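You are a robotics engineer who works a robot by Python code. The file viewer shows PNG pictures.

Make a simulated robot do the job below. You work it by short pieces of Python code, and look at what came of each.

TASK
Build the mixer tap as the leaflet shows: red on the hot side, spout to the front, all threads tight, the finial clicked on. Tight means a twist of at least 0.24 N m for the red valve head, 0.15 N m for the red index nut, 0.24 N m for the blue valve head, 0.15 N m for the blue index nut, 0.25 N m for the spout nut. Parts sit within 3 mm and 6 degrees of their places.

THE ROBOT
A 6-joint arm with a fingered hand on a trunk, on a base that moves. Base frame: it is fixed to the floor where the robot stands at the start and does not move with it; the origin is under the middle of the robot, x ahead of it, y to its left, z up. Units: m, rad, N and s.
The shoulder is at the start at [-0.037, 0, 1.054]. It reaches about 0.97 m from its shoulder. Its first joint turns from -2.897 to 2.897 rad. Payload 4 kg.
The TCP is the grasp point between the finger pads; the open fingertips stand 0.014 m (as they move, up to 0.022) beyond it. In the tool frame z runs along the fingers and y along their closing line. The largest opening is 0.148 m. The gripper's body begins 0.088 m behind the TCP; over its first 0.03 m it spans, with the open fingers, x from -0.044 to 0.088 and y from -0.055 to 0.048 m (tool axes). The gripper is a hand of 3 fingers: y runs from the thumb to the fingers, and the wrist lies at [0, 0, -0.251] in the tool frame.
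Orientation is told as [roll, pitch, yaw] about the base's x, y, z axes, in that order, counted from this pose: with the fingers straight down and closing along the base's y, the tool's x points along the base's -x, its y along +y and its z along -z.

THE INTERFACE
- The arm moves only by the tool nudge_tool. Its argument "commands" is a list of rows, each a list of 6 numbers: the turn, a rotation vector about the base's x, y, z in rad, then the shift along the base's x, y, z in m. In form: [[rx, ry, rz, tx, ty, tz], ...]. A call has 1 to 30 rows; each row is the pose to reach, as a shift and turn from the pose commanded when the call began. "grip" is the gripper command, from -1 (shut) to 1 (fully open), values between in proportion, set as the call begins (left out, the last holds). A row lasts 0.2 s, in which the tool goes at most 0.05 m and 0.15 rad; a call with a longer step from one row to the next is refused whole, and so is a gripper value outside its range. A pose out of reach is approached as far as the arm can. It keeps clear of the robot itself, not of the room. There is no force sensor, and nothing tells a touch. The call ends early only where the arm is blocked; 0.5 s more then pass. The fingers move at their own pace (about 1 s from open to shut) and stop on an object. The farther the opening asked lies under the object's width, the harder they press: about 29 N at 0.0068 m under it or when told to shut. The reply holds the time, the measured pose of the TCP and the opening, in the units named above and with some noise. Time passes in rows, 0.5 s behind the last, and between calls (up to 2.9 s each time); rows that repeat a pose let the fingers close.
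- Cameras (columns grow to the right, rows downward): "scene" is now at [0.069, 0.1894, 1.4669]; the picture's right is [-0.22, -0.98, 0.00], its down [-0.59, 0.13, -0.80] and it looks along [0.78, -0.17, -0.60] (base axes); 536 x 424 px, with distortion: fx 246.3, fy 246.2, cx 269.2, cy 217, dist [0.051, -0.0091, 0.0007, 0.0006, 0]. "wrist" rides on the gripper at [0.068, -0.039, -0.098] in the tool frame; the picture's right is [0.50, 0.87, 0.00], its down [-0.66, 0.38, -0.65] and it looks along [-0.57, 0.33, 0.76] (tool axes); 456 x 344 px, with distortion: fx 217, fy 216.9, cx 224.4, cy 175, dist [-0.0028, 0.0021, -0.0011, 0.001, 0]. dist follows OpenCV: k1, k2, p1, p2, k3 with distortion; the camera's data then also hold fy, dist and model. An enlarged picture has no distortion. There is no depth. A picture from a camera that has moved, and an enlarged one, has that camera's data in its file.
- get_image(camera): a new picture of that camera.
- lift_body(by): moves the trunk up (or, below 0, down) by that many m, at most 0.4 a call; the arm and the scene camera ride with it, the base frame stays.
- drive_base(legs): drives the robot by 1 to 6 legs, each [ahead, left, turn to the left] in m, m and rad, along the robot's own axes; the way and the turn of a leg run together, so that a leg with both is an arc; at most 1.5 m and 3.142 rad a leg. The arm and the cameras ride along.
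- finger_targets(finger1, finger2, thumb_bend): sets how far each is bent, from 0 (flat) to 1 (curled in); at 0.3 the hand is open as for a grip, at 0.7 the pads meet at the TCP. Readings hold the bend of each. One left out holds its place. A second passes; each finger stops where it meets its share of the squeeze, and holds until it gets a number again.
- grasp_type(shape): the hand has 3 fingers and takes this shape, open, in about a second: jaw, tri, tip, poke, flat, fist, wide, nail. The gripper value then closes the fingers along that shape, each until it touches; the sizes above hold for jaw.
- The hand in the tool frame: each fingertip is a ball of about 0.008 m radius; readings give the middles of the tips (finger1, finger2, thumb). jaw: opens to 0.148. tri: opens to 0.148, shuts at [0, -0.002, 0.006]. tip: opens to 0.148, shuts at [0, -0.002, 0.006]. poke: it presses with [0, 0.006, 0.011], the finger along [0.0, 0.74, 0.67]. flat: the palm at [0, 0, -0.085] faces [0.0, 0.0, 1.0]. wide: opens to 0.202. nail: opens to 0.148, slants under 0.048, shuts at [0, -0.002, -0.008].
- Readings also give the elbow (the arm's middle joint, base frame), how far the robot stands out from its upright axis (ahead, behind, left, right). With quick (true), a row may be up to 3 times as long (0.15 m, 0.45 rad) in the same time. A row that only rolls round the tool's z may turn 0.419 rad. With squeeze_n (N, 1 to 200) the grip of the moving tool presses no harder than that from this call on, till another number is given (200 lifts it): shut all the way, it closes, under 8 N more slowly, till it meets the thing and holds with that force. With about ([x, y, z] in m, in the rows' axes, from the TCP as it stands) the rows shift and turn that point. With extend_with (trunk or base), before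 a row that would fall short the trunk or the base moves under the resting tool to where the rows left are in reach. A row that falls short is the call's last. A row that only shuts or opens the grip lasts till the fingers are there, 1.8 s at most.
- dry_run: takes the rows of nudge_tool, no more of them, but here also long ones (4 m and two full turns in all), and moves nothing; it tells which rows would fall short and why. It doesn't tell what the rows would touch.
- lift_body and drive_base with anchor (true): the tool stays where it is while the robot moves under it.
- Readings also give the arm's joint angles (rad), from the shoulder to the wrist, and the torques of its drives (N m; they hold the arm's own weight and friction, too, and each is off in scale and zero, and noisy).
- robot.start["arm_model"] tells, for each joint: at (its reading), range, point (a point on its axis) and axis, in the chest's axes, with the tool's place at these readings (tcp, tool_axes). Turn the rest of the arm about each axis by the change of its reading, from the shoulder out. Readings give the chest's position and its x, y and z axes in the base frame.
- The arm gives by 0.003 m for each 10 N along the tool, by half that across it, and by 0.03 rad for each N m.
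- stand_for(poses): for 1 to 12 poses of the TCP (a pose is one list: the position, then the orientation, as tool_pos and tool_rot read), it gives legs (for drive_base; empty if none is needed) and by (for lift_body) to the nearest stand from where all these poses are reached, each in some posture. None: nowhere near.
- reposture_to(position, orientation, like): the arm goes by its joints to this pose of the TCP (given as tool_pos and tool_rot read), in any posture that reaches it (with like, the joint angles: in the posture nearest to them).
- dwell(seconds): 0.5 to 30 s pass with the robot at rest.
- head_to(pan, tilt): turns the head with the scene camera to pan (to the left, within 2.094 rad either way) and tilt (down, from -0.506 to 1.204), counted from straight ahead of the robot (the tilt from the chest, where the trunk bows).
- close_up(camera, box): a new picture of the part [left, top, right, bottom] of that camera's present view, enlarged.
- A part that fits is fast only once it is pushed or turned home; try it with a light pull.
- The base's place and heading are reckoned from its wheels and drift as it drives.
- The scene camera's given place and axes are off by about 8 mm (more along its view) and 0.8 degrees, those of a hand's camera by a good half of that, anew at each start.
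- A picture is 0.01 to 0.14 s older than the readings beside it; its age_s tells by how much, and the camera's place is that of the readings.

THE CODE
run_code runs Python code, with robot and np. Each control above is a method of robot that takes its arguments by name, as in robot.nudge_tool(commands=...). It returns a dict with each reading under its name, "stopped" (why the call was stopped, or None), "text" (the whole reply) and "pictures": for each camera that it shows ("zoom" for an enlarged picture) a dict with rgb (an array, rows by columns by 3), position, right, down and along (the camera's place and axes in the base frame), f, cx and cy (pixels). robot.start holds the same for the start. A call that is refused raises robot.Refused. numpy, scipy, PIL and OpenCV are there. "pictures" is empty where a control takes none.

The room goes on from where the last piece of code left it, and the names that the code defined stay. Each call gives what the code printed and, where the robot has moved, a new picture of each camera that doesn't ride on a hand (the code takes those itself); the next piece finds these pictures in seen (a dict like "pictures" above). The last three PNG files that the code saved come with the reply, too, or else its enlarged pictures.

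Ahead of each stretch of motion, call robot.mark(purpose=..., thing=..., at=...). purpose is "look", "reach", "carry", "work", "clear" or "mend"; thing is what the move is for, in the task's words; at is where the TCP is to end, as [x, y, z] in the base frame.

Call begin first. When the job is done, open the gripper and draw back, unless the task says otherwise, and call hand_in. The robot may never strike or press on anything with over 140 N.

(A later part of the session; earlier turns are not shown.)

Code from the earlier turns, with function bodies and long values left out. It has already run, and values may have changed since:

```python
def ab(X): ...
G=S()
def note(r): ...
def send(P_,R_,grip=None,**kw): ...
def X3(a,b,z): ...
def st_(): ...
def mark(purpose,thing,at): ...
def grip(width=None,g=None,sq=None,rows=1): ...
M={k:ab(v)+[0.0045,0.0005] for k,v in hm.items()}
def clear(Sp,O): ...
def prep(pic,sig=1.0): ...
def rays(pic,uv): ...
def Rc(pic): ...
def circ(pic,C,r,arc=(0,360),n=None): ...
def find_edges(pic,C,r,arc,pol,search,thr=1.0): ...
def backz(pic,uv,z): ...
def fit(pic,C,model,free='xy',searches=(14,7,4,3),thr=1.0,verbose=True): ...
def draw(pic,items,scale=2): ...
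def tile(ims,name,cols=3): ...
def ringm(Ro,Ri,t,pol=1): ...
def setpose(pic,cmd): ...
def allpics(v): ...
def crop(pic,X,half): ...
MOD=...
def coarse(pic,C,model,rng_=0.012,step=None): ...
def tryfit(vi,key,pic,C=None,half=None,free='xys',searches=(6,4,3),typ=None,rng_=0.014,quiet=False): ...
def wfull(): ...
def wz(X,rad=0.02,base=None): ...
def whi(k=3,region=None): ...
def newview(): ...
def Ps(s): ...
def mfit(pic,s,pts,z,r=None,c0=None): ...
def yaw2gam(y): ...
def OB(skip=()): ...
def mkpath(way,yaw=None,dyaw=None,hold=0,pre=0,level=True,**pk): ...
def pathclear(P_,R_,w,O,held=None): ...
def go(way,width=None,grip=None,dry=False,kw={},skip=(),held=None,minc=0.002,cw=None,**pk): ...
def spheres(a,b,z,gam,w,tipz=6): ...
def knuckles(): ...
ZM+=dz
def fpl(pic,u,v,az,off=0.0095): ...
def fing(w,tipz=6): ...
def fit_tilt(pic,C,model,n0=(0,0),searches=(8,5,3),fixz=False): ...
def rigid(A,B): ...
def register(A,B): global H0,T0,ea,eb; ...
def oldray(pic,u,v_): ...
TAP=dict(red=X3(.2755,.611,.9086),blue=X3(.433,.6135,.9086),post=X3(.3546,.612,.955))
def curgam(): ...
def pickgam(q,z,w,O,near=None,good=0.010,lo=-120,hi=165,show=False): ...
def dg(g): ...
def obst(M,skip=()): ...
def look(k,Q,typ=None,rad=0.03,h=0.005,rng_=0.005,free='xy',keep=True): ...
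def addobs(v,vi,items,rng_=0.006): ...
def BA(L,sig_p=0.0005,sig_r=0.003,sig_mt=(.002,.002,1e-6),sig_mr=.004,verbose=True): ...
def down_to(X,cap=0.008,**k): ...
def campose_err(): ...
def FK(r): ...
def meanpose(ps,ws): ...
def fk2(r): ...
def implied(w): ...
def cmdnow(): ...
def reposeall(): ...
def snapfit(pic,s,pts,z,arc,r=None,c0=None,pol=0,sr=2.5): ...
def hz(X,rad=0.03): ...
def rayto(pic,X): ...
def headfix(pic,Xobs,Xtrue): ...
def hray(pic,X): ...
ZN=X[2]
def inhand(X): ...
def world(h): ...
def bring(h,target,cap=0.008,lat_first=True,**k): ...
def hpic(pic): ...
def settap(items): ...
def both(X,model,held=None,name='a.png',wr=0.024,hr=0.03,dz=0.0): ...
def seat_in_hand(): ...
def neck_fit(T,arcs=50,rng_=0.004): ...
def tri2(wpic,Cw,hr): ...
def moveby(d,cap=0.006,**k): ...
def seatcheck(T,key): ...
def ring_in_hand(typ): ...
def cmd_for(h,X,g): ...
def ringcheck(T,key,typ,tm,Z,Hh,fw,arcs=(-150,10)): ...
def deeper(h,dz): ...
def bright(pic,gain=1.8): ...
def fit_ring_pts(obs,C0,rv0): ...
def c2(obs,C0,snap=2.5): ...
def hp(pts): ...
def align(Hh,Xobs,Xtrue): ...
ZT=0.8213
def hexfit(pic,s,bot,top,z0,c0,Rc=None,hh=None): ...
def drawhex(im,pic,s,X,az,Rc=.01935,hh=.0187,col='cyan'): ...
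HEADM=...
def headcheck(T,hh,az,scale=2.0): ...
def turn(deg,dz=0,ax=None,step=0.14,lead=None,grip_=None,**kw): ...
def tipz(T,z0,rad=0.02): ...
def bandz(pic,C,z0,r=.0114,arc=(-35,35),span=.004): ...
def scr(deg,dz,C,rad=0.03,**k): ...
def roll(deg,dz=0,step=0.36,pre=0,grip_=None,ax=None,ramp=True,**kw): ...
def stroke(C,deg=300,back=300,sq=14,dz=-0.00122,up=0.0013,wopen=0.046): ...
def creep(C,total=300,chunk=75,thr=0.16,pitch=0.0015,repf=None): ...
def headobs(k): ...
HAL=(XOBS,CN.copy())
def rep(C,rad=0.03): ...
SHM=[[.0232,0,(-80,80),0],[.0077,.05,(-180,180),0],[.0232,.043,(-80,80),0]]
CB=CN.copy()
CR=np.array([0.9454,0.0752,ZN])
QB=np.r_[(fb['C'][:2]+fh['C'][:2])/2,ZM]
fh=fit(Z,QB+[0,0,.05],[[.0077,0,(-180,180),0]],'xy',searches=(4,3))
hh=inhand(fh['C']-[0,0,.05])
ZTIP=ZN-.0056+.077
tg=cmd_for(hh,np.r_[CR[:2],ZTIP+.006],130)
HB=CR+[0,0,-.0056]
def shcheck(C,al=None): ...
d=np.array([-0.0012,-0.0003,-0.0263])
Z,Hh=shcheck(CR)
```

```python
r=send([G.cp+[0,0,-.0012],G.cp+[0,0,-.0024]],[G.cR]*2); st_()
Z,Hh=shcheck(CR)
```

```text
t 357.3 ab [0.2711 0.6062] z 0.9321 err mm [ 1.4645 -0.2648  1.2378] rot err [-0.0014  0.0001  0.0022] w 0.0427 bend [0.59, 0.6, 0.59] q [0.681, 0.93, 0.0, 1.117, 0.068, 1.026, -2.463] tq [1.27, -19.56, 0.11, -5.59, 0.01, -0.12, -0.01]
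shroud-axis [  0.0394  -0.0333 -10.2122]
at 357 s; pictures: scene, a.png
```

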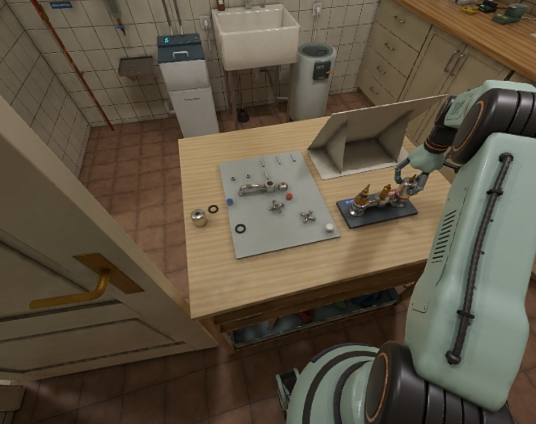

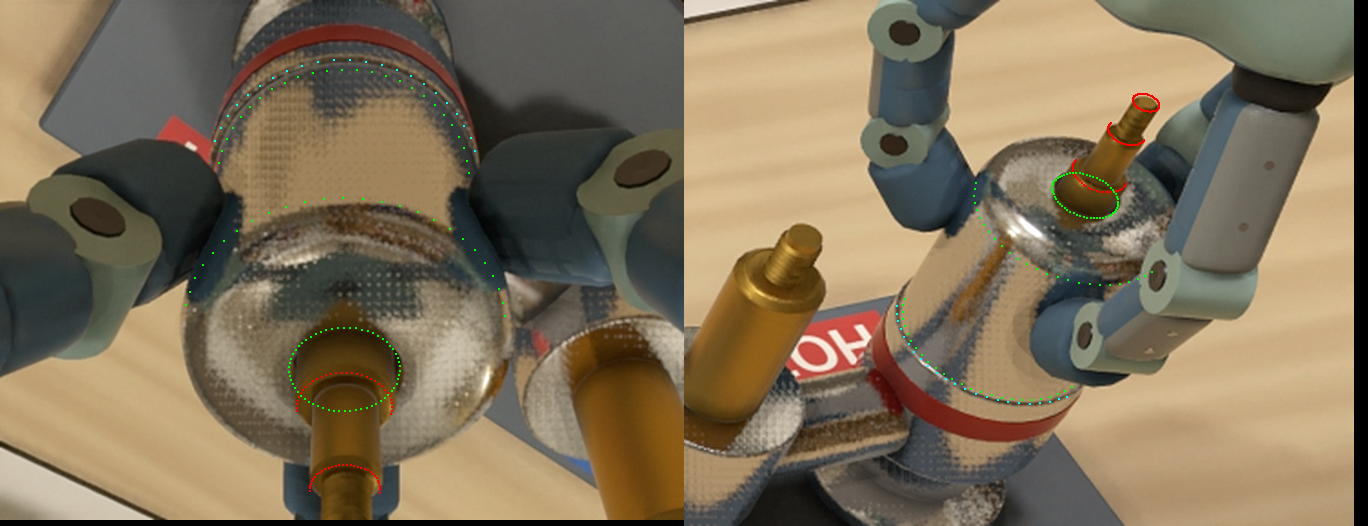

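```python
def shrobs(k): return [(k,.0237,ZN+.041),(k,.0065,ZN+.0485),(k,.0045,ZN+.0725)]
mark('clear','shroud',G.cp+[0,0,.08])
grip(width=0.062)
M['shroudA']=np.array([0.9815,0.512]); QA=X3(*M['shroudA'],ZT)
settap(headobs('blue'))
mark('reach','shroud',QA+[0,0,.038])
r=go([(np.r_[G.cp[:2],1.012],0.025),(np.r_[G.cp[:2]*.35+QA[:2]*.65,1.005],0.045),(QA+[0,0,.13],0.045),(QA+[0,0,.08],0.02)],dyaw=dg(145),yaw_seg=[1,2],blend=0.02,skip=('shroudA',),minc=0.001)
TAPI=shrobs('red')+headobs('blue'); settap(TAPI)
st_()
Z=wz(QA+[0,0,.035],0.04); Hh=hpic(hz(TAP['post'],0.1))
tile([draw(bright(Z,1.2),[(QA,SHM)],1.5),draw(Hh,[],1.25)],'a.png')
```

```text
rows 23 clear 18.8 mm ('tapblue', 6) 
t 363.3 ab [0.9824 0.5132] z 0.9016 err mm [ 1.5187 -0.196   0.3   ] rot err [ 0.0002 -0.0014 -0.0046] w 0.0635 bend [0.53, 0.53, 0.53] q [-0.471, 1.04, 0.0, 0.965, -0.044, 1.059, -1.513] tq [-0.33, -23.93, 0.32, -6.7, 0.01, -0.03, -0.03]
at 363 s; pictures: scene, a.png
```

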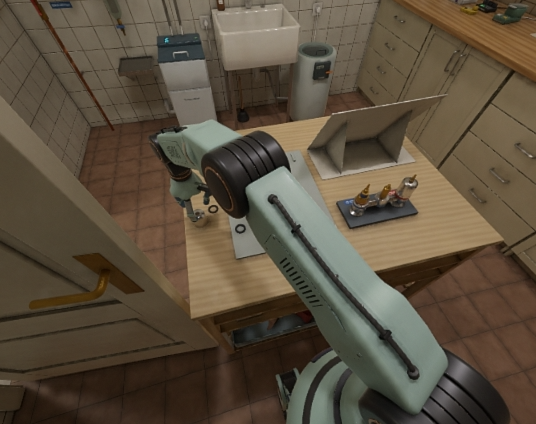

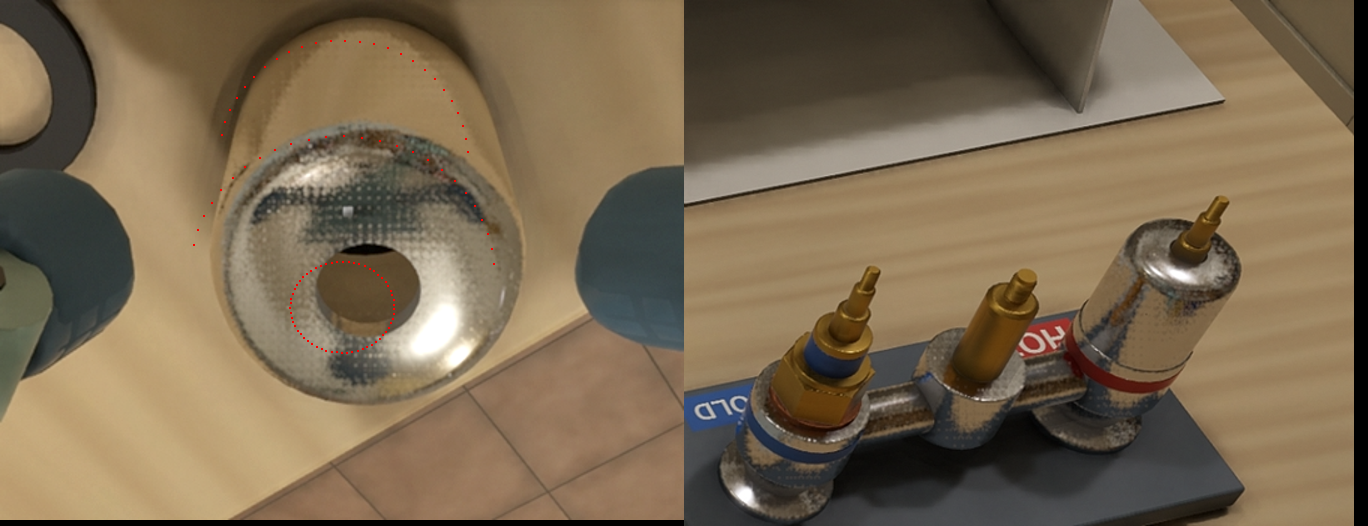

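```python
fh=snapfit(Z,1.5,[(316,289),(332,257),(368,244),(404,258),(420,290),(404,322),(368,335),(332,322)],ZT+.05,(-180,180),r=.0077)
fb=fit(Z,np.r_[fh['C'][:2],ZT],[[.0234,0,(-60,60),0]],'xy',searches=(5,3))
print(ab(fb['C']),ab(fh['C']))
Zo=wz(X3(*M['oringA'],ZT+.003),0.03); print(MOD['oring'])
fo=fit(Zo,coarse(Zo,X3(*M['oringA'],ZT),MOD['oring'],0.008,0.0004),MOD['oring'],'xy',searches=(4,3)); print('oringA',ab(fo['C']))
tile([draw(bright(Z,1.2),[(np.r_[fh['C'][:2],ZT],SHM)],1.5),draw(bright(Zo,1.2),[(fo['C'],MOD['oring'])],1.5)],'b.png')
QA=np.r_[(fb['C'][:2]*.3+fh['C'][:2]*.7),ZT]; M['shroudA']=ab(QA)
off=G.cp-cmdnow()[0]; print('off',off*1e3)
tg=QA+[0,0,.038]+off*[.5,.5,0]
r=go([(tg+[0,0,.028],0.010),(tg,0.012)],dyaw=dg(150),skip=('shroudA',),vend=0.004,blend=0.005)
r=grip(g=-1,sq=15); st_()
Z=wz(QA+[0,0,.035],0.04)
tile([draw(bright(Z,1.2),[(QA,SHM)],1.5)],'a.png')
```

```text
manual [ 1.2106 -0.5894  0.8713] 7.7 snap [ 1.2106 -0.5895  0.8713] 7.7 [118] 0.26
C [ 1.2106 -0.5889  0.8213] r [23.4] n [40] rms 0.19
[0.9808 0.517 ] [0.9813 0.5167]
[[0.01876, 0.00327, (100, 260), 1], [0.01876, 0, (-80, 80), 1], [0.01167, 0.00327, (-65, 65), -1], [0.01167, 0, (115, 245), -1]]
C [ 1.1465 -0.5686  0.8213] r [18.76, 18.76, 11.67, 11.67] n [36, 53, 43, 43] rms 0.34
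oringA [0.932  0.4707]
off [-1.6884  0.7386 -0.2045]
rows 5 clear 19.3 mm ('oringA', 4) 
t 366.1 ab [0.9807 0.517 ] z 0.8616 err mm [0.8668 0.1124 2.3   ] rot err [-0.0014  0.0055  0.0022] w 0.0439 bend [0.59, 0.59, 0.58] q [-0.471, 1.087, 0.0, 0.997, -0.052, 0.977, -1.599] tq [-0.68, -23.61, 0.28, -6.82, 0.04, -0.03, 0.02]
at 366 s; pictures: scene, b.png, a.png
```

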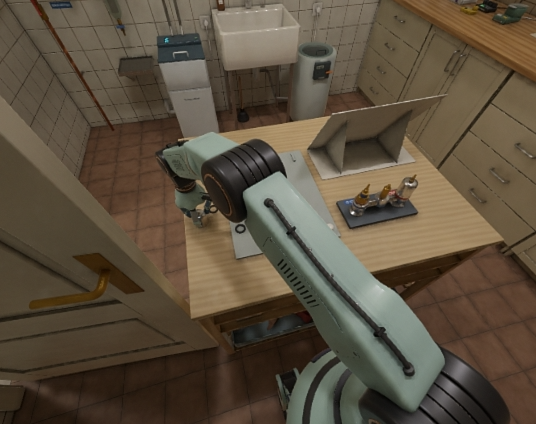

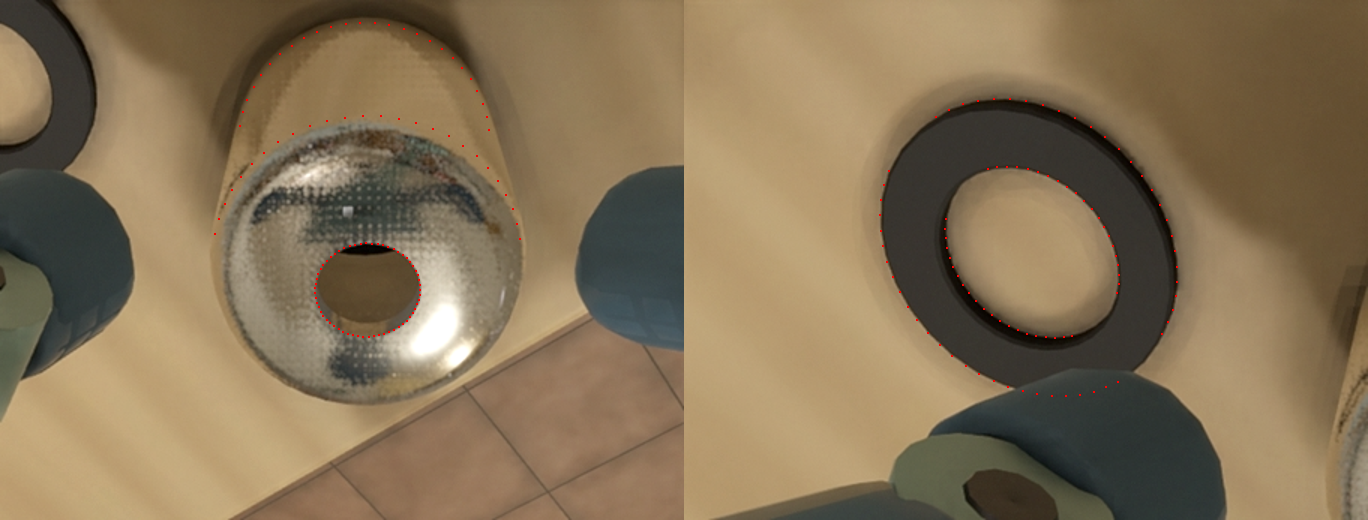

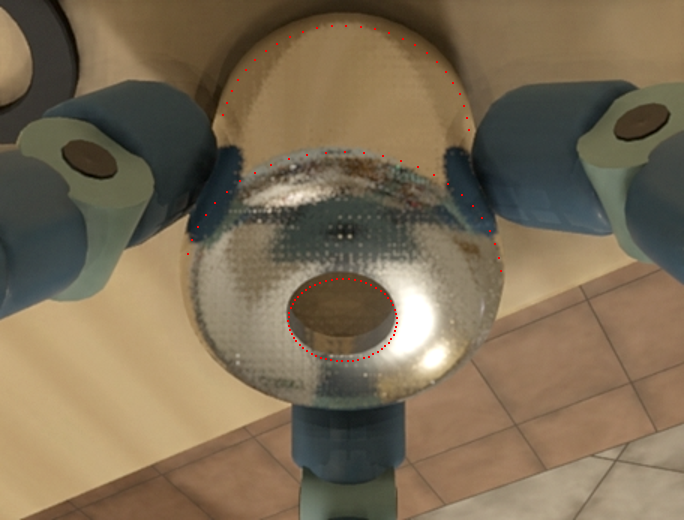

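```python
M['oringA']=ab(fo['C'])
fh=fit(Z,QA+[0,0,.05],[[.0077,0,(-180,180),0]],'xy',searches=(7,4,3)); hh=inhand(fh['C']-[0,0,.05]); print(hh*1e3)
M.pop('shroudA')
tg=cmd_for(hh,np.r_[CB[:2],ZTIP+.006],160)
mark('carry','shroud',cmd_for(hh,np.r_[CB[:2],ZN-.0096],160))
r=go([(G.cp+[0,0,.03],0.014),(np.r_[G.cp[:2]*0.75+tg[:2]*0.25,1.03],0.04),(tg+[0,0,.014],0.045),(tg,0.01)],dyaw=dg(160),yaw_seg=[1,2],held=(.0235,.04),cw=0.046,blend=0.03)
st_()
Z=wz(np.r_[CB[:2],ZTIP-.005],0.055); Hh=align(hpic(hz(np.r_[CB[:2],ZTIP-.005],0.055)),*HAL)
HB=CB+[0,0,-.0056]
tile([draw(bright(Z,1.3),[(HB,HEADM),(world(hh),SHM),(CB,[[.025,-.0096,(-70,70),0]])],1.5),draw(bright(Hh,1.3),[(HB,HEADM),(world(hh),SHM)],1.25)],'a.png'); print((world(hh)-CB)*1e3)
```

```text
C [ 1.2103 -0.588   0.8713] r [7.7] n [120] rms 0.3
[ 0.4511 -1.4282 39.2409]
rows 19 clear 16.4 mm ('tapblue', 18) 
t 370.4 ab [0.4326 0.6107] z 1.0206 err mm [ 0.6441  0.107  -0.2488] rot err [-0.0029 -0.0021 -0.0034] w 0.043 bend [0.59, 0.59, 0.58] q [0.463, 0.559, 0.0, 1.539, 0.051, 0.969, -2.756] tq [0.63, -19.02, 0.25, -6.08, -0.08, -0.05, 0.03]
[ 1.693  -0.4651 77.7641]
at 370 s; pictures: scene, a.png
```

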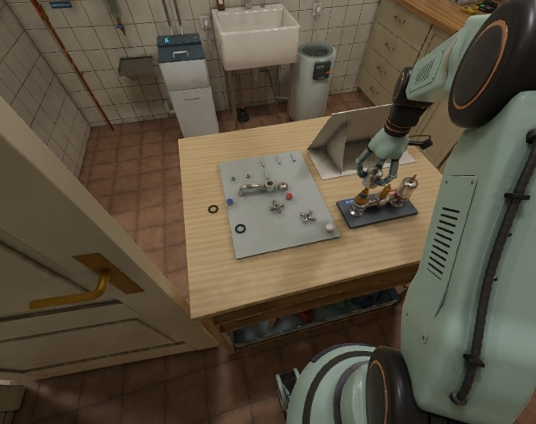

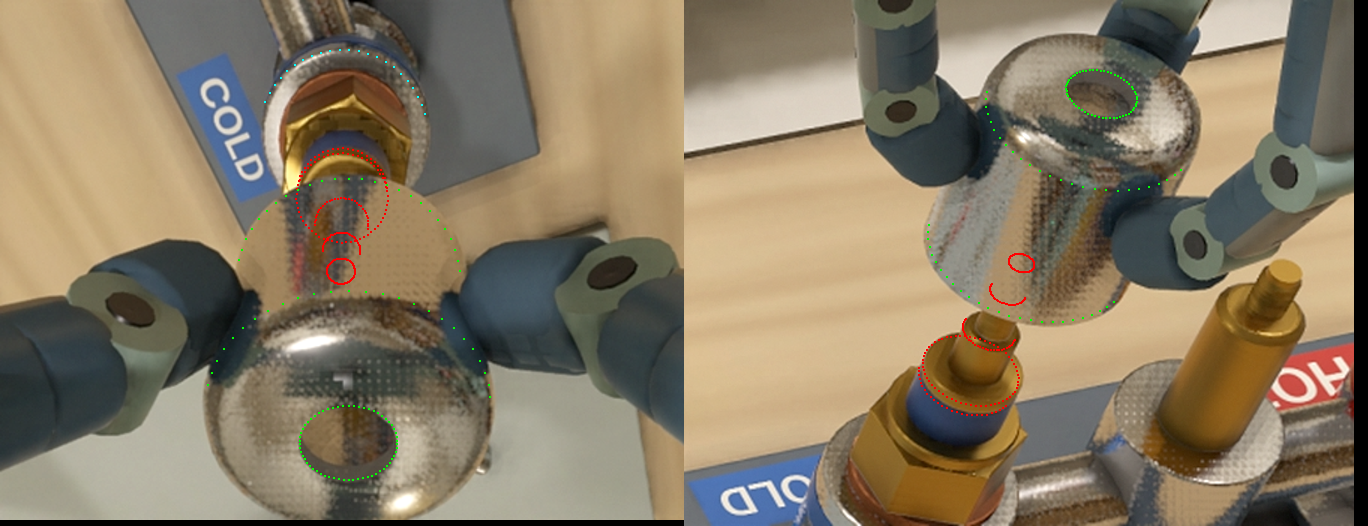

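```python
d=np.r_[CB[:2],0.921]-world(hh); print(d*1e3); d[:2]*=0.8
r=go([(G.cp+d*[1,1,.3],0.015),(G.cp+d,0.015)],vend=.004,vstart=.008,blend=.005,minc=-1)
st_()
Z,Hh=shcheck(CB,HAL)
```

```text
[ -1.693    0.4651 -60.972 ]
rows 5 clear 13.5 mm ('tapblue', 4) 
t 371.8 ab [0.432  0.6113] z 0.959 err mm [ 2.1985  0.535  -0.8768] rot err [-0.0011 -0.0028 -0.0034] w 0.043 bend [0.59, 0.59, 0.58] q [0.461, 0.648, 0.0, 1.576, 0.054, 0.84, -2.761] tq [1.06, -19.63, 0.06, -6.17, 0.03, -0.02, -0.01]
shroud-axis [ 0.9273  0.5857 16.3415]
at 372 s; pictures: scene, a.png
```

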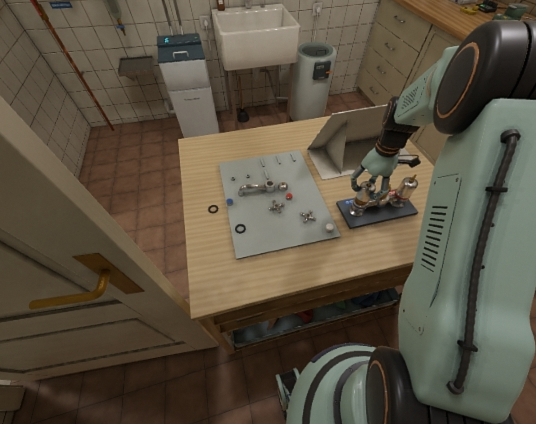

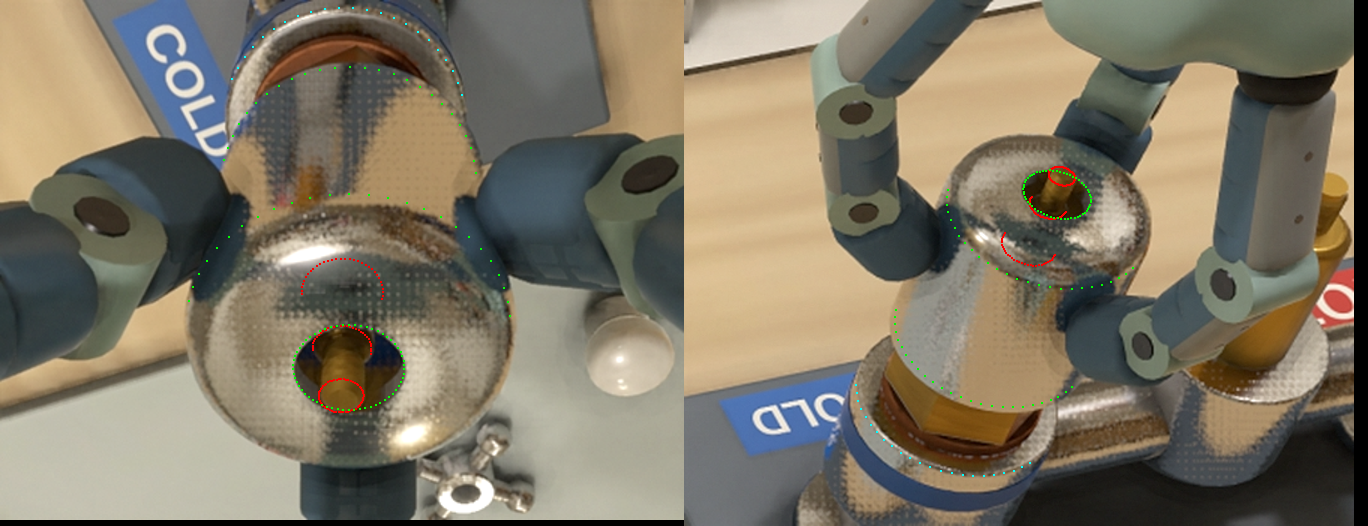

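```python
d=np.array([-0.0009,-0.0002,-0.0280])
r=go([(G.cp+d*[1,1,.12],0.004),(G.cp+d,0.006)],vend=.0015,vstart=.003,blend=.002,minc=-1)
st_()
Z,Hh=shcheck(CB,HAL)
```

```text
rows 6 clear 2.1 mm ('tapblue', 5) 
t 373.3 ab [0.4309 0.6092] z 0.9344 err mm [0.6985 0.635  2.5232] rot err [-0.0022 -0.0002 -0.0034] w 0.0427 bend [0.59, 0.59, 0.58] q [0.457, 0.693, 0.0, 1.58, 0.056, 0.792, -2.763] tq [0.69, -16.78, -0.06, -4.98, -0.01, 0.04, 0.06]
shroud-axis [-0.1561  0.2272 -8.8735]
at 373 s; pictures: scene, a.png
```

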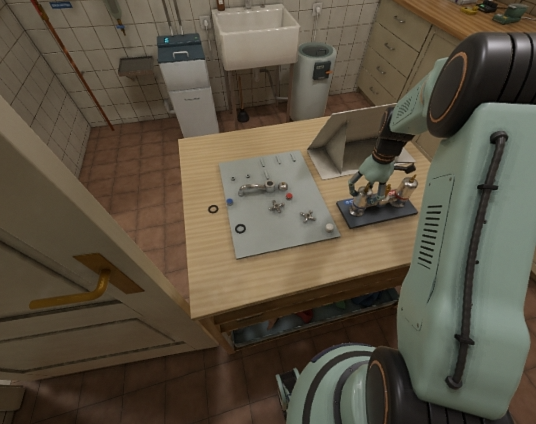

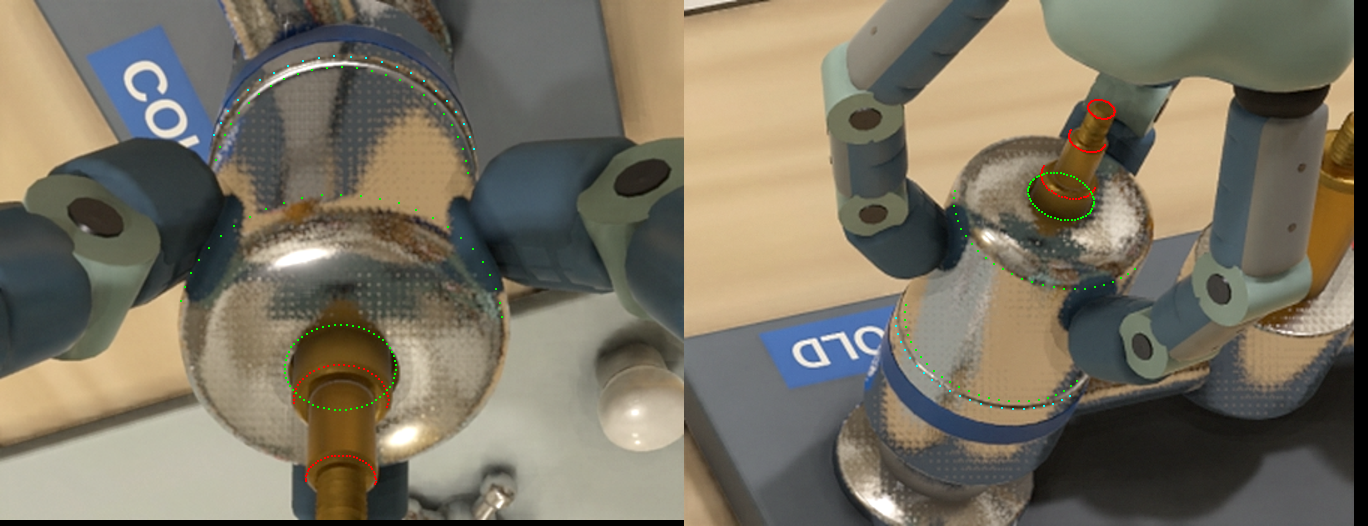

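```python
settap(shrobs('red'))
print([ (w,round(clear(spheres(*ab(G.cp),G.cp[2],curgam(),w,7),[o for o in OB() if o[0]!='tapblue'])[0]*1e3,1)) for w in (.06,.09,.12,.148)])
settap(shrobs('red')+shrobs('blue'))
G.shape='nail'
pickgam(M['oringB'],ZM+.0,0.047,[o for o in OB(('oringB',)) if o[0]!='matedge'],show=True)
O_=[o for o in OB() if o[0] in('tapred','tapblue')]
for z in (.945,.92,.896): print(z,[(g,round(clear(spheres(*ab(TAP['post']),z,g,.040,7),O_)[0]*1e3)) for g in range(120,181,10)],[(g,round(clear(spheres(*ab(TAP['post']),z,g,.047,7),O_)[0]*1e3)) for g in (90,150)])
G.shape='jaw'
Hh=hpic(hz(X3(*M['oringB'],ZM),0.03)); fo=fit(Hh,coarse(Hh,X3(*M['oringB'],ZM),MOD['oring'],0.008,0.0004),MOD['oring'],'xy',searches=(4,3)); print(ab(fo['C']))
```

```text
[(0.06, np.float64(30.7)), (0.09, np.float64(30.2)), (0.12, np.float64(31.0)), (0.148, np.float64(33.0))]
[(0, 53), (5, 57), (10, 56), (15, 55), (20, 54), (25, 54), (30, 55), (35, 56), (40, 58), (45, 61), (50, 64), (55, 68), (60, 68), (65, 64), (70, 60), (75, 56), (80, 52), (85, 50), (90, 48), (95, 47), (100, 46), (105, 47), (110, 48), (115, 51)]
gamma 160 clear 58.3
0.945 [(120, 5), (130, 7), (140, 11), (150, 16), (160, 12), (170, 9), (180, 5)] [(90, 15), (150, 15)]
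0.92 [(120, -8), (130, -6), (140, -1), (150, 7), (160, 1), (170, -5), (180, -8)] [(90, 7), (150, 7)]
0.896 [(120, -17), (130, -16), (140, -7), (150, 4), (160, -5), (170, -14), (180, -17)] [(90, 4), (150, 4)]
C [ 1.2008 -0.4453  0.8296] r [18.76, 18.76, 11.67, 11.67] n [53, 53, 43, 43] rms 0.23
[0.8505 0.578 ]
at 373 s; pictures: 1019_zoom.png
```

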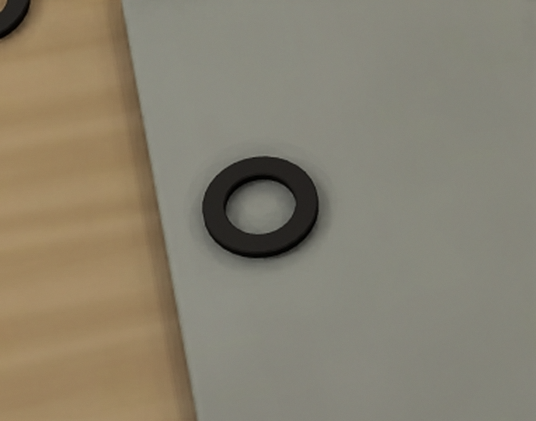

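```python
mark('clear','shroud',G.cp+[0,0,.08])
r=note(robot.grasp_type(shape='nail')); G.shape='nail'; st_()
M['oringB']=np.array([0.849,0.584]); Q=X3(*M['oringB'],ZM)
settap(shrobs('red'))
mark('reach','O-ring',Q+[0,0,-.001])
r=go([(np.r_[G.cp[:2],1.012],0.025),(np.r_[G.cp[:2]*.45+Q[:2]*.55,1.0],0.045),(Q+[0,0,.09],0.045),(Q+[0,0,.035],0.02)],dyaw=dg(150),yaw_seg=[1,2],blend=0.02,skip=('oringB',),minc=0.001,width=0.075)
TAPI=shrobs('red')+shrobs('blue'); settap(TAPI)
st_()
Z=wz(Q+[0,0,.002],0.035)
fo=fit(Z,coarse(Z,Q,MOD['oring'],0.008,0.0004),MOD['oring'],'xy',searches=(4,3)); print(ab(fo['C']),(fo['C']-cmdnow()[0])*1e3)
Hh=hpic(hz(TAP['post'],0.1))
tile([draw(bright(Z,1.2),[(fo['C'],MOD['oring'])],1.5),draw(Hh,[],1.25)],'a.png')
```

```text
t 374.2 ab [0.4319 0.6095] z 0.9329 err mm [ 1.4985 -0.065   1.0232] rot err [-0.0011 -0.0028 -0.0034] w 0.1379 bend [0.31, 0.32, 0.33] q [0.457, 0.695, 0.0, 1.58, 0.058, 0.789, -2.763] tq [1.03, -19.92, 0.38, -5.87, 0.02, -0.05, 0.0]
rows 17 clear 18.1 mm ('matedge', 16) 
t 378.2 ab [0.8501 0.5847] z 0.8644 err mm [ 1.1348 -0.5898 -0.1713] rot err [ 0.0009 -0.0005 -0.0028] w 0.0749 bend [0.5, 0.5, 0.5] q [-0.314, 0.805, 0.0, 1.595, -0.047, 0.66, -1.745] tq [0.14, -20.55, 0.09, -4.94, 0.03, -0.02, -0.07]
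C [ 1.206  -0.441   0.8296] r [18.76, 18.76, 11.67, 11.67] n [53, 53, 43, 35] rms 0.43
[0.8492 0.5846] [ -0.7578   0.8452 -35.2199]
at 378 s; pictures: scene, a.png
```

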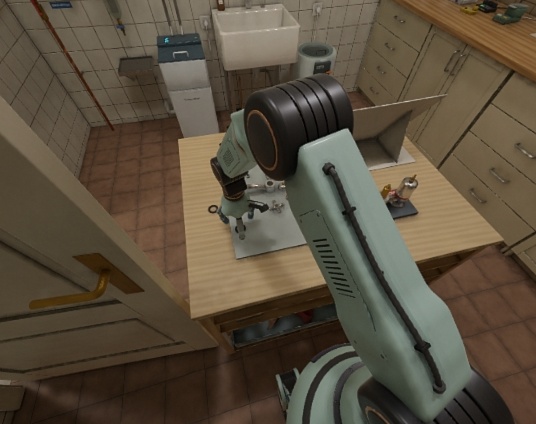

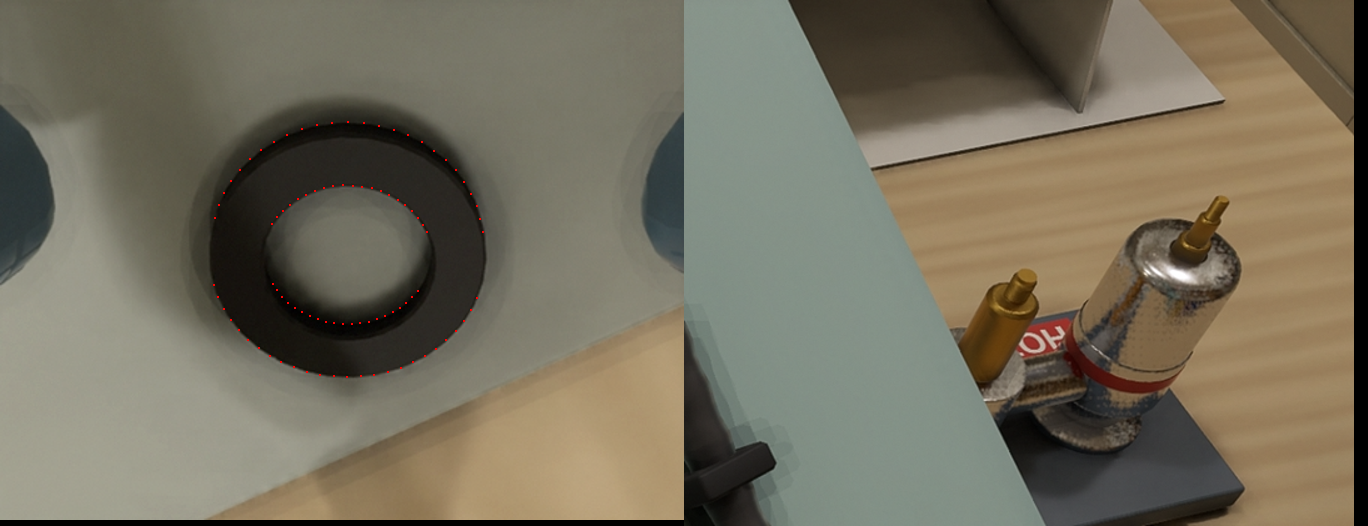

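```python
Q=fo['C'].copy(); M['oringB']=ab(Q)
off=G.cp-cmdnow()[0]; print(off*1e3)
tg=Q+[0,0,-.0032]+off*[.7,.7,0]
r=go([(tg+[0,0,.016],0.007),(tg,0.006)],skip=('oringB','matedge'),vend=0.003,vstart=0.004,blend=0.003,width=0.047,pre=1,minc=-1); st_()
r=grip(g=-1,sq=5); st_()
r=send([G.cp+[0,0,.008*i] for i in (1,2,3)],[G.cR]*3); st_()
hr,f=ring_in_hand('oring')
tile([draw(bright(f['pic'],1.4),[(f['C'],f['model'])],1.5)],'a.png')
```

```text
[-1.4061  0.7403 -0.2199]
rows 7 clear 53.8 mm ('crossA', 6) 
t 380.6 ab [0.8492 0.5853] z 0.828 err mm [ 1.5707 -0.2129  1.6287] rot err [ 0.001   0.0017 -0.0008] w 0.0485 bend [0.61, 0.61, 0.49] q [-0.312, 0.876, 0.0, 1.58, -0.051, 0.602, -1.742] tq [-0.56, -18.03, 0.08, -3.67, 0.0, -0.08, 0.01]
t 381.3 ab [0.8492 0.5851] z 0.828 err mm [ 1.3707 -0.3129  1.6287] rot err [ 0.001   0.0017 -0.0008] w 0.0358 bend [0.65, 0.65, 0.55] q [-0.312, 0.876, 0.0, 1.581, -0.052, 0.602, -1.742] tq [-0.4, -18.35, 0.37, -3.62, 0.15, 0.17, -0.02]
t 382.4 ab [0.85   0.5856] z 0.8513 err mm [ 2.2707 -0.7129  0.9287] rot err [ 0.0019  0.0012 -0.0008] w 0.018 bend [0.71, 0.71, 0.59] q [-0.316, 0.829, 0.0, 1.593, -0.049, 0.637, -1.742] tq [0.36, -20.65, 0.16, -5.24, 0.07, 0.05, -0.06]
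C [ 1.2132 -0.4402  0.8487] normal [-0.0238  0.1198  0.9925] tilt deg 7.0 inl 34 60 rms 0.68
in hand [4.4452 3.9831 3.1823]
at 383 s; pictures: scene, a.png
```

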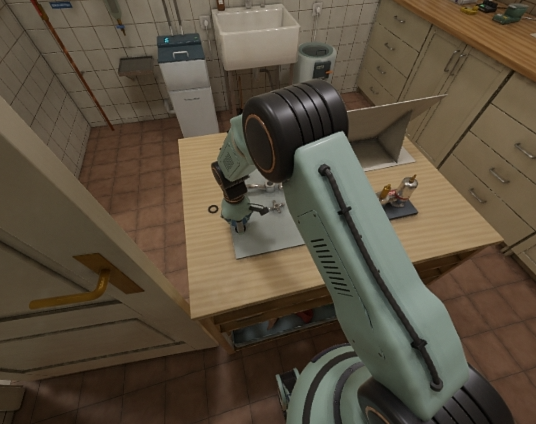

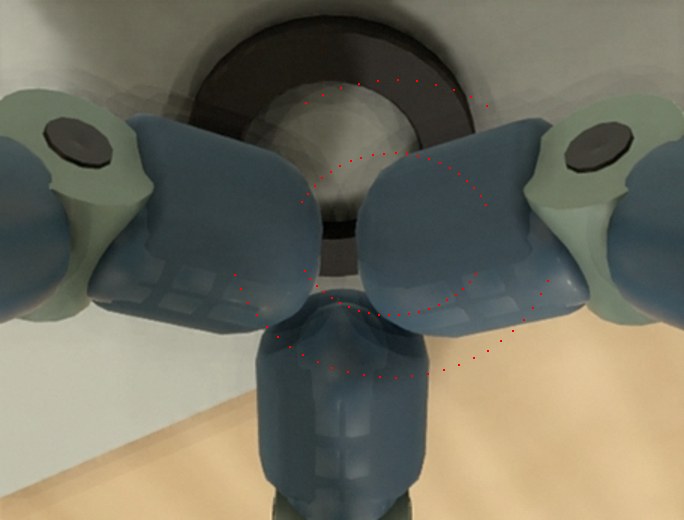

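```python
for i,l in enumerate(G.log):
    if l.get('shape')=='nail' and l['tool_pos'][2]<0.87:
        print(i,l['clock'],'z %.4f'%l['tool_pos'][2],'w',l['width'],l['bend'],'tq2',l['joint torques'][1],'tips',(np.array(l['fingertips'])*1e3).round(1).tolist())
Z=wz(Q+[0,0,.002],0.035)
fo=fit(Z,coarse(Z,Q,[[.01876,0,(-70,70),1],[.01167,.00327,(-65,65),-1]],0.008,0.0004),[[.01876,0,(-70,70),1],[.01167,.00327,(-65,65),-1]],'xy',searches=(4,3)); print(ab(fo['C']),(fo['C']-cmdnow()[0])*1e3)
tile([draw(bright(Z,1.2),[(fo['C'],MOD['oring'])],1.5)],'a.png')
```

```text
26 72.0 z 0.8585 w 0.0608 [0.59, 0.59, 0.48] tq2 -16.27 tips [[28.7, 16.5, -5.5], [-29.2, 16.0, -6.4], [-0.2, -44.3, 3.8]]
27 73.5 z 0.8304 w 0.0486 [0.61, 0.61, 0.5] tq2 -17.07 tips [[26.7, 15.6, -7.7], [-27.3, 16.1, -8.6], [-0.7, -31.8, -8.6]]
28 74.2 z 0.8278 w 0.0484 [0.61, 0.61, 0.5] tq2 -14.3 tips [[26.7, 15.6, -7.7], [-27.3, 16.1, -8.6], [-0.7, -31.8, -8.6]]
29 74.9 z 0.8275 w 0.0368 [0.66, 0.66, 0.55] tq2 -15.03 tips [[21.9, 12.9, -9.2], [-20.1, 12.0, -8.0], [-0.6, -24.5, -8.9]]
30 76.1 z 0.8565 w 0.0312 [0.67, 0.67, 0.55] tq2 -15.71 tips [[19.9, 11.5, -7.7], [-19.4, 12.1, -8.4], [0.0, -24.7, -8.0]]
31 79.6 z 0.8234 w 0.0305 [0.67, 0.67, 0.55] tq2 -21.94 tips [[19.9, 12.7, -7.4], [-20.2, 11.1, -8.8], [0.0, -24.7, -8.0]]
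32 83.8 z 0.8617 w 0.0479 [0.61, 0.61, 0.49] tq2 -19.39 tips [[27.3, 16.6, -8.2], [-27.5, 15.9, -8.2], [-0.1, -32.1, -7.3]]
33 85.2 z 0.8284 w 0.0482 [0.61, 0.61, 0.49] tq2 -17.15 tips [[27.1, 16.1, -9.3], [-26.6, 16.1, -8.6], [-0.1, -32.1, -7.3]]
34 85.9 z 0.8290 w 0.036 [0.65, 0.65, 0.54] tq2 -16.88 tips [[22.3, 13.3, -7.4], [-21.4, 13.0, -8.3], [0.2, -26.2, -8.2]]
35 86.7 z 0.8295 w 0.0333 [0.65, 0.7, 0.53] tq2 -18.68 tips [[21.8, 12.5, -9.2], [-17.3, 9.6, -9.3], [0.2, -26.2, -8.2]]
36 88.2 z 0.8446 w 0.0329 [0.65, 0.7, 0.53] tq2 -19.45 tips [[21.8, 12.5, -9.2], [-15.9, 10.3, -9.3], [-0.3, -24.5, -9.1]]
37 90.5 z 0.8303 w 0.033 [0.65, 0.7, 0.53] tq2 -22.58 tips [[21.8, 11.6, -8.8], [-15.9, 10.3, -9.3], [-0.2, -26.7, -9.1]]
61 168.3 z 0.8561 w 0.0482 [0.61, 0.61, 0.5] tq2 -24.97 tips [[26.9, 16.3, -8.0], [-27.0, 16.9, -7.7], [-0.2, -32.4, -8.5]]
62 169.5 z 0.8286 w 0.0479 [0.61, 0.61, 0.5] tq2 -21.38 tips [[26.9, 16.3, -8.0], [-27.0, 14.9, -8.4], [0.4, -31.4, -8.0]]
63 170.2 z 0.8281 w 0.0361 [0.65, 0.66, 0.55] tq2 -21.8 tips [[22.0, 13.4, -9.7], [-20.8, 13.3, -8.6], [-0.1, -24.8, -8.4]]
64 171.4 z 0.8569 w 0.0331 [0.66, 0.67, 0.54] tq2 -23.8 tips [[20.2, 11.5, -8.9], [-20.1, 11.6, -8.2], [-0.1, -24.0, -9.0]]
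69 183.1 z 0.8508 w 0.0477 [0.61, 0.61, 0.5] tq2 -21.63 tips [[26.7, 15.2, -7.2], [-26.4, 16.3, -7.6], [-0.1, -30.8, -8.1]]
70 184.1 z 0.8295 w 0.0477 [0.61, 0.61, 0.5] tq2 -19.16 tips [[26.7, 15.2, -7.2], [-26.4, 16.3, -7.6], [-0.1, -30.8, -8.1]]
71 184.8 z 0.8290 w 0.0358 [0.66, 0.66, 0.55] tq2 -20.33 tips [[20.3, 11.9, -9.0], [-21.6, 14.1, -8.4], [0.3, -23.8, -7.6]]
72 186.0 z 0.8570 w 0.0323 [0.67, 0.67, 0.54] tq2 -20.57 tips [[19.7, 11.8, -9.3], [-20.2, 12.4, -9.0], [0.3, -23.8, -7.6]]
156 378.2 z 0.8644 w 0.0749 [0.5, 0.5, 0.5] tq2 -20.55 tips [[39.0, 21.9, 5.2], [-39.5, 22.6, 5.6], [0.2, -45.3, 6.0]]
157 380.6 z 0.8280 w 0.0485 [0.61, 0.61, 0.49] tq2 -18.03 tips [[28.1, 15.7, -8.1], [-26.3, 16.0, -7.6], [0.2, -32.7, -8.3]]
158 381.3 z 0.8280 w 0.0358 [0.65, 0.65, 0.55] tq2 -18.35 tips [[22.3, 12.7, -8.0], [-22.7, 13.4, -8.3], [-0.2, -24.2, -7.6]]
159 382.4 z 0.8513 w 0.018 [0.71, 0.71, 0.59] tq2 -20.65 tips [[14.5, 8.2, -7.2], [-13.8, 8.0, -8.4], [-0.1, -18.0, -8.4]]
C [ 1.2058 -0.4406  0.8296] r [18.76, 11.67] n [46, 40] rms 0.34
[0.8487 0.5847] [ -1.6653   1.4131 -22.3313]
at 383 s; pictures: a.png
```

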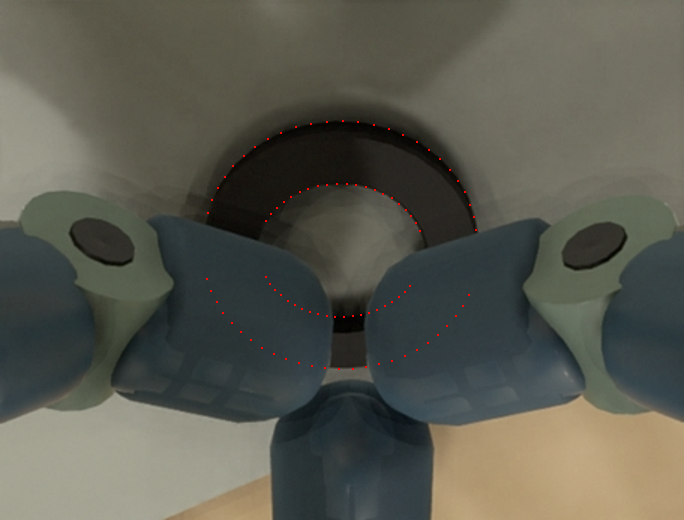

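```python
Q=fo['C'].copy(); M['oringB']=ab(Q)
off=G.cp-cmdnow()[0]; print(off*1e3)
tg=Q+[0,0,-.003]+off*[.8,.8,0]
mark('mend','O-ring',tg)
r=go([(tg+[0,0,.012],0.005),(tg,0.006)],skip=('oringB','matedge'),vend=0.003,vstart=0.004,blend=0.003,width=0.047,pre=2,minc=-1); st_()
r=grip(g=-1,sq=5); st_()
r=send([G.cp+[0,0,.0004*i] for i in (1,2,3)],[G.cR]*3); st_(); print((np.array(r['fingertips'])*1e3).round(1))
Z=wz(Q+[0,0,.002],0.03)
tile([draw(bright(Z,1.4),[(Q,MOD['oring'])],1.5)],'a.png')
```

```text
[-2.477   1.4852 -1.5313]
rows 7 clear 52.5 mm ('crossA', 6) 
t 385.0 ab [0.8466 0.5839] z 0.8288 err mm [0.2406 0.2711 2.2287] rot err [ 0.001   0.0017 -0.0008] w 0.0485 bend [0.61, 0.61, 0.49] q [-0.309, 0.876, 0.0, 1.578, -0.049, 0.604, -1.747] tq [0.07, -17.77, 0.12, -3.9, -0.01, -0.03, 0.0]
t 385.7 ab [0.8477 0.5837] z 0.8294 err mm [ 0.6406 -0.7289  2.8287] rot err [ 0.001   0.0017 -0.0008] w 0.0361 bend [0.66, 0.66, 0.55] q [-0.309, 0.878, 0.0, 1.578, -0.051, 0.602, -1.745] tq [-0.43, -18.83, 0.05, -4.29, 0.05, 0.12, -0.09]
t 386.5 ab [0.8481 0.584 ] z 0.8296 err mm [ 1.0406 -0.9289  1.8287] rot err [ 0.0019  0.0012 -0.0008] w 0.0329 bend [0.67, 0.67, 0.54] q [-0.309, 0.876, 0.0, 1.578, -0.049, 0.604, -1.747] tq [0.32, -19.29, -0.03, -4.38, -0.13, 0.0, -0.05]
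[[ 20.1  12.1 -10.1]
 [-21.6  10.5  -9. ]
 [  0.  -24.2  -9.5]]
at 387 s; pictures: scene, a.png
```

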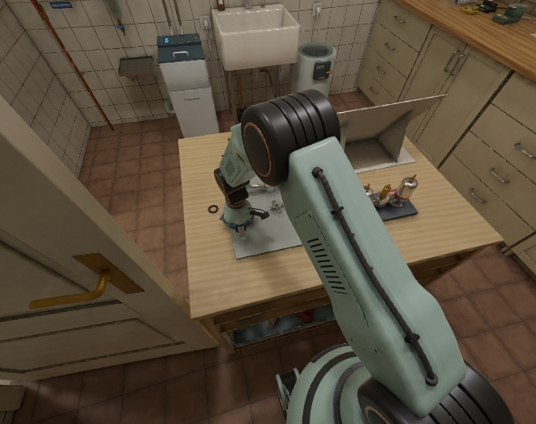

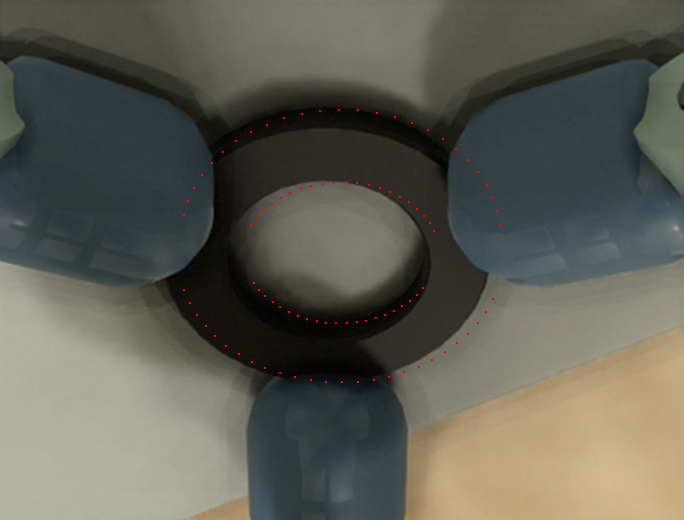

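```python
mark('carry','O-ring',np.r_[TAP['post'][:2],0.897])
r=send([G.cp+[0,0,z] for z in (.004,.011,.019,.027)],[G.cR]*4); st_()
hr,f=ring_in_hand('oring')
tile([draw(bright(f['pic'],1.4),[(f['C'],f['model'])],1.5)],'a.png')
```

```text
t 387.7 ab [0.8473 0.586 ] z 0.8556 err mm [2.4406 0.6711 0.8287] rot err [ 0.0019  0.0012 -0.0008] w 0.0321 bend [0.67, 0.67, 0.54] q [-0.311, 0.82, 0.0, 1.597, -0.047, 0.641, -1.747] tq [-0.23, -20.13, 0.16, -5.33, 0.06, 0.09, -0.05]
C [ 1.2051 -0.4391  0.8555] normal [0.0211 0.0115 0.9997] tilt deg 1.4 inl 153 162 rms 0.35
in hand [-0.1301 -1.2396  0.2656]
at 388 s; pictures: scene, a.png
```

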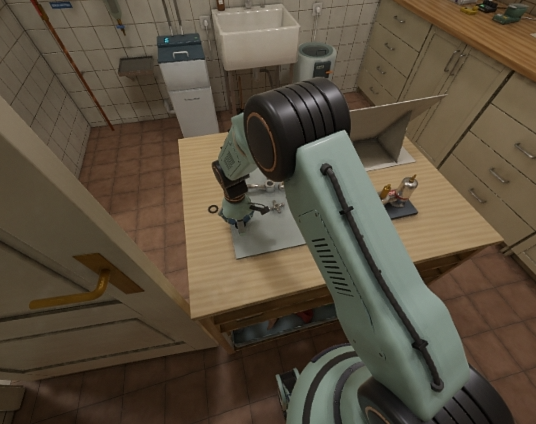

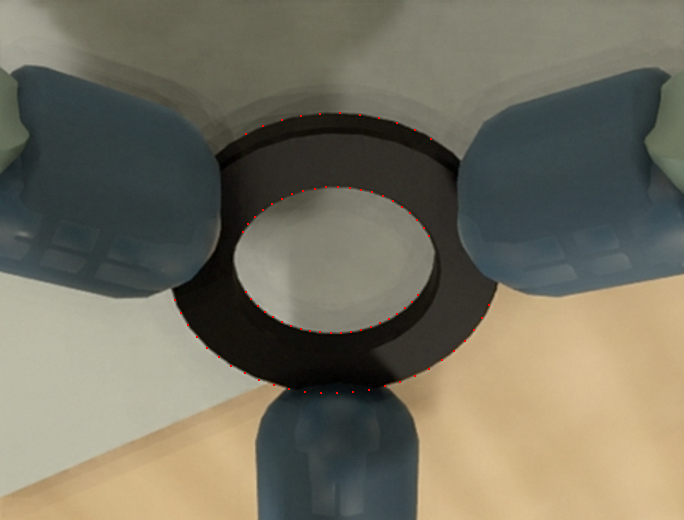

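```python
M.pop('oringB')
CP=np.r_[(CR[:2]+CB[:2])/2,0.940]; print(CP,TAP['post'])
tg=cmd_for(hr,np.r_[CP[:2],0.946],150)
r=go([(G.cp+[0,0,.03],0.014),(np.r_[G.cp[:2]*0.72+tg[:2]*0.28,1.0],0.035),(np.r_[tg[:2],1.0],0.04),(tg,0.012)],dyaw=dg(150),held=(.0188,.001),cw=0.036,blend=0.018,vend=0.004)
st_()
hr,f=ring_in_hand('oring')
Z=wz(CP+[0,0,.003],0.026); Hh=hpic(hz(CP+[0,0,.003],0.02))
POST=[[.011,-.001,(-100,100),0],[.0045,.01,(-180,180),0]]
tile([draw(bright(Z,1.4),[(f['C'],MOD['oring']),(CP,POST)],1.5),draw(bright(Hh,1.3),[(f['C'],MOD['oring']),(CP,POST)],1.25)],'a.png')
```

```text
[0.9853 0.0061 0.94  ] [0.9849 0.006  0.9502]
rows 21 clear 7.4 mm ('tappost', 20) 
t 392.2 ab [0.3526 0.6104] z 0.9465 err mm [1.4784 0.3642 0.2344] rot err [ 0.0009 -0.0005 -0.0008] w 0.0314 bend [0.67, 0.67, 0.54] q [0.578, 0.764, 0.0, 1.4, 0.059, 0.904, -2.707] tq [0.97, -20.86, 0.26, -6.76, 0.09, -0.08, 0.03]
C [0.9864 0.007  0.946 ] normal [-0.03    0.0498  0.9983] tilt deg 3.3 inl 141 150 rms 0.43
in hand [-0.2556 -2.3203  0.6226]
at 392 s; pictures: scene, a.png
```

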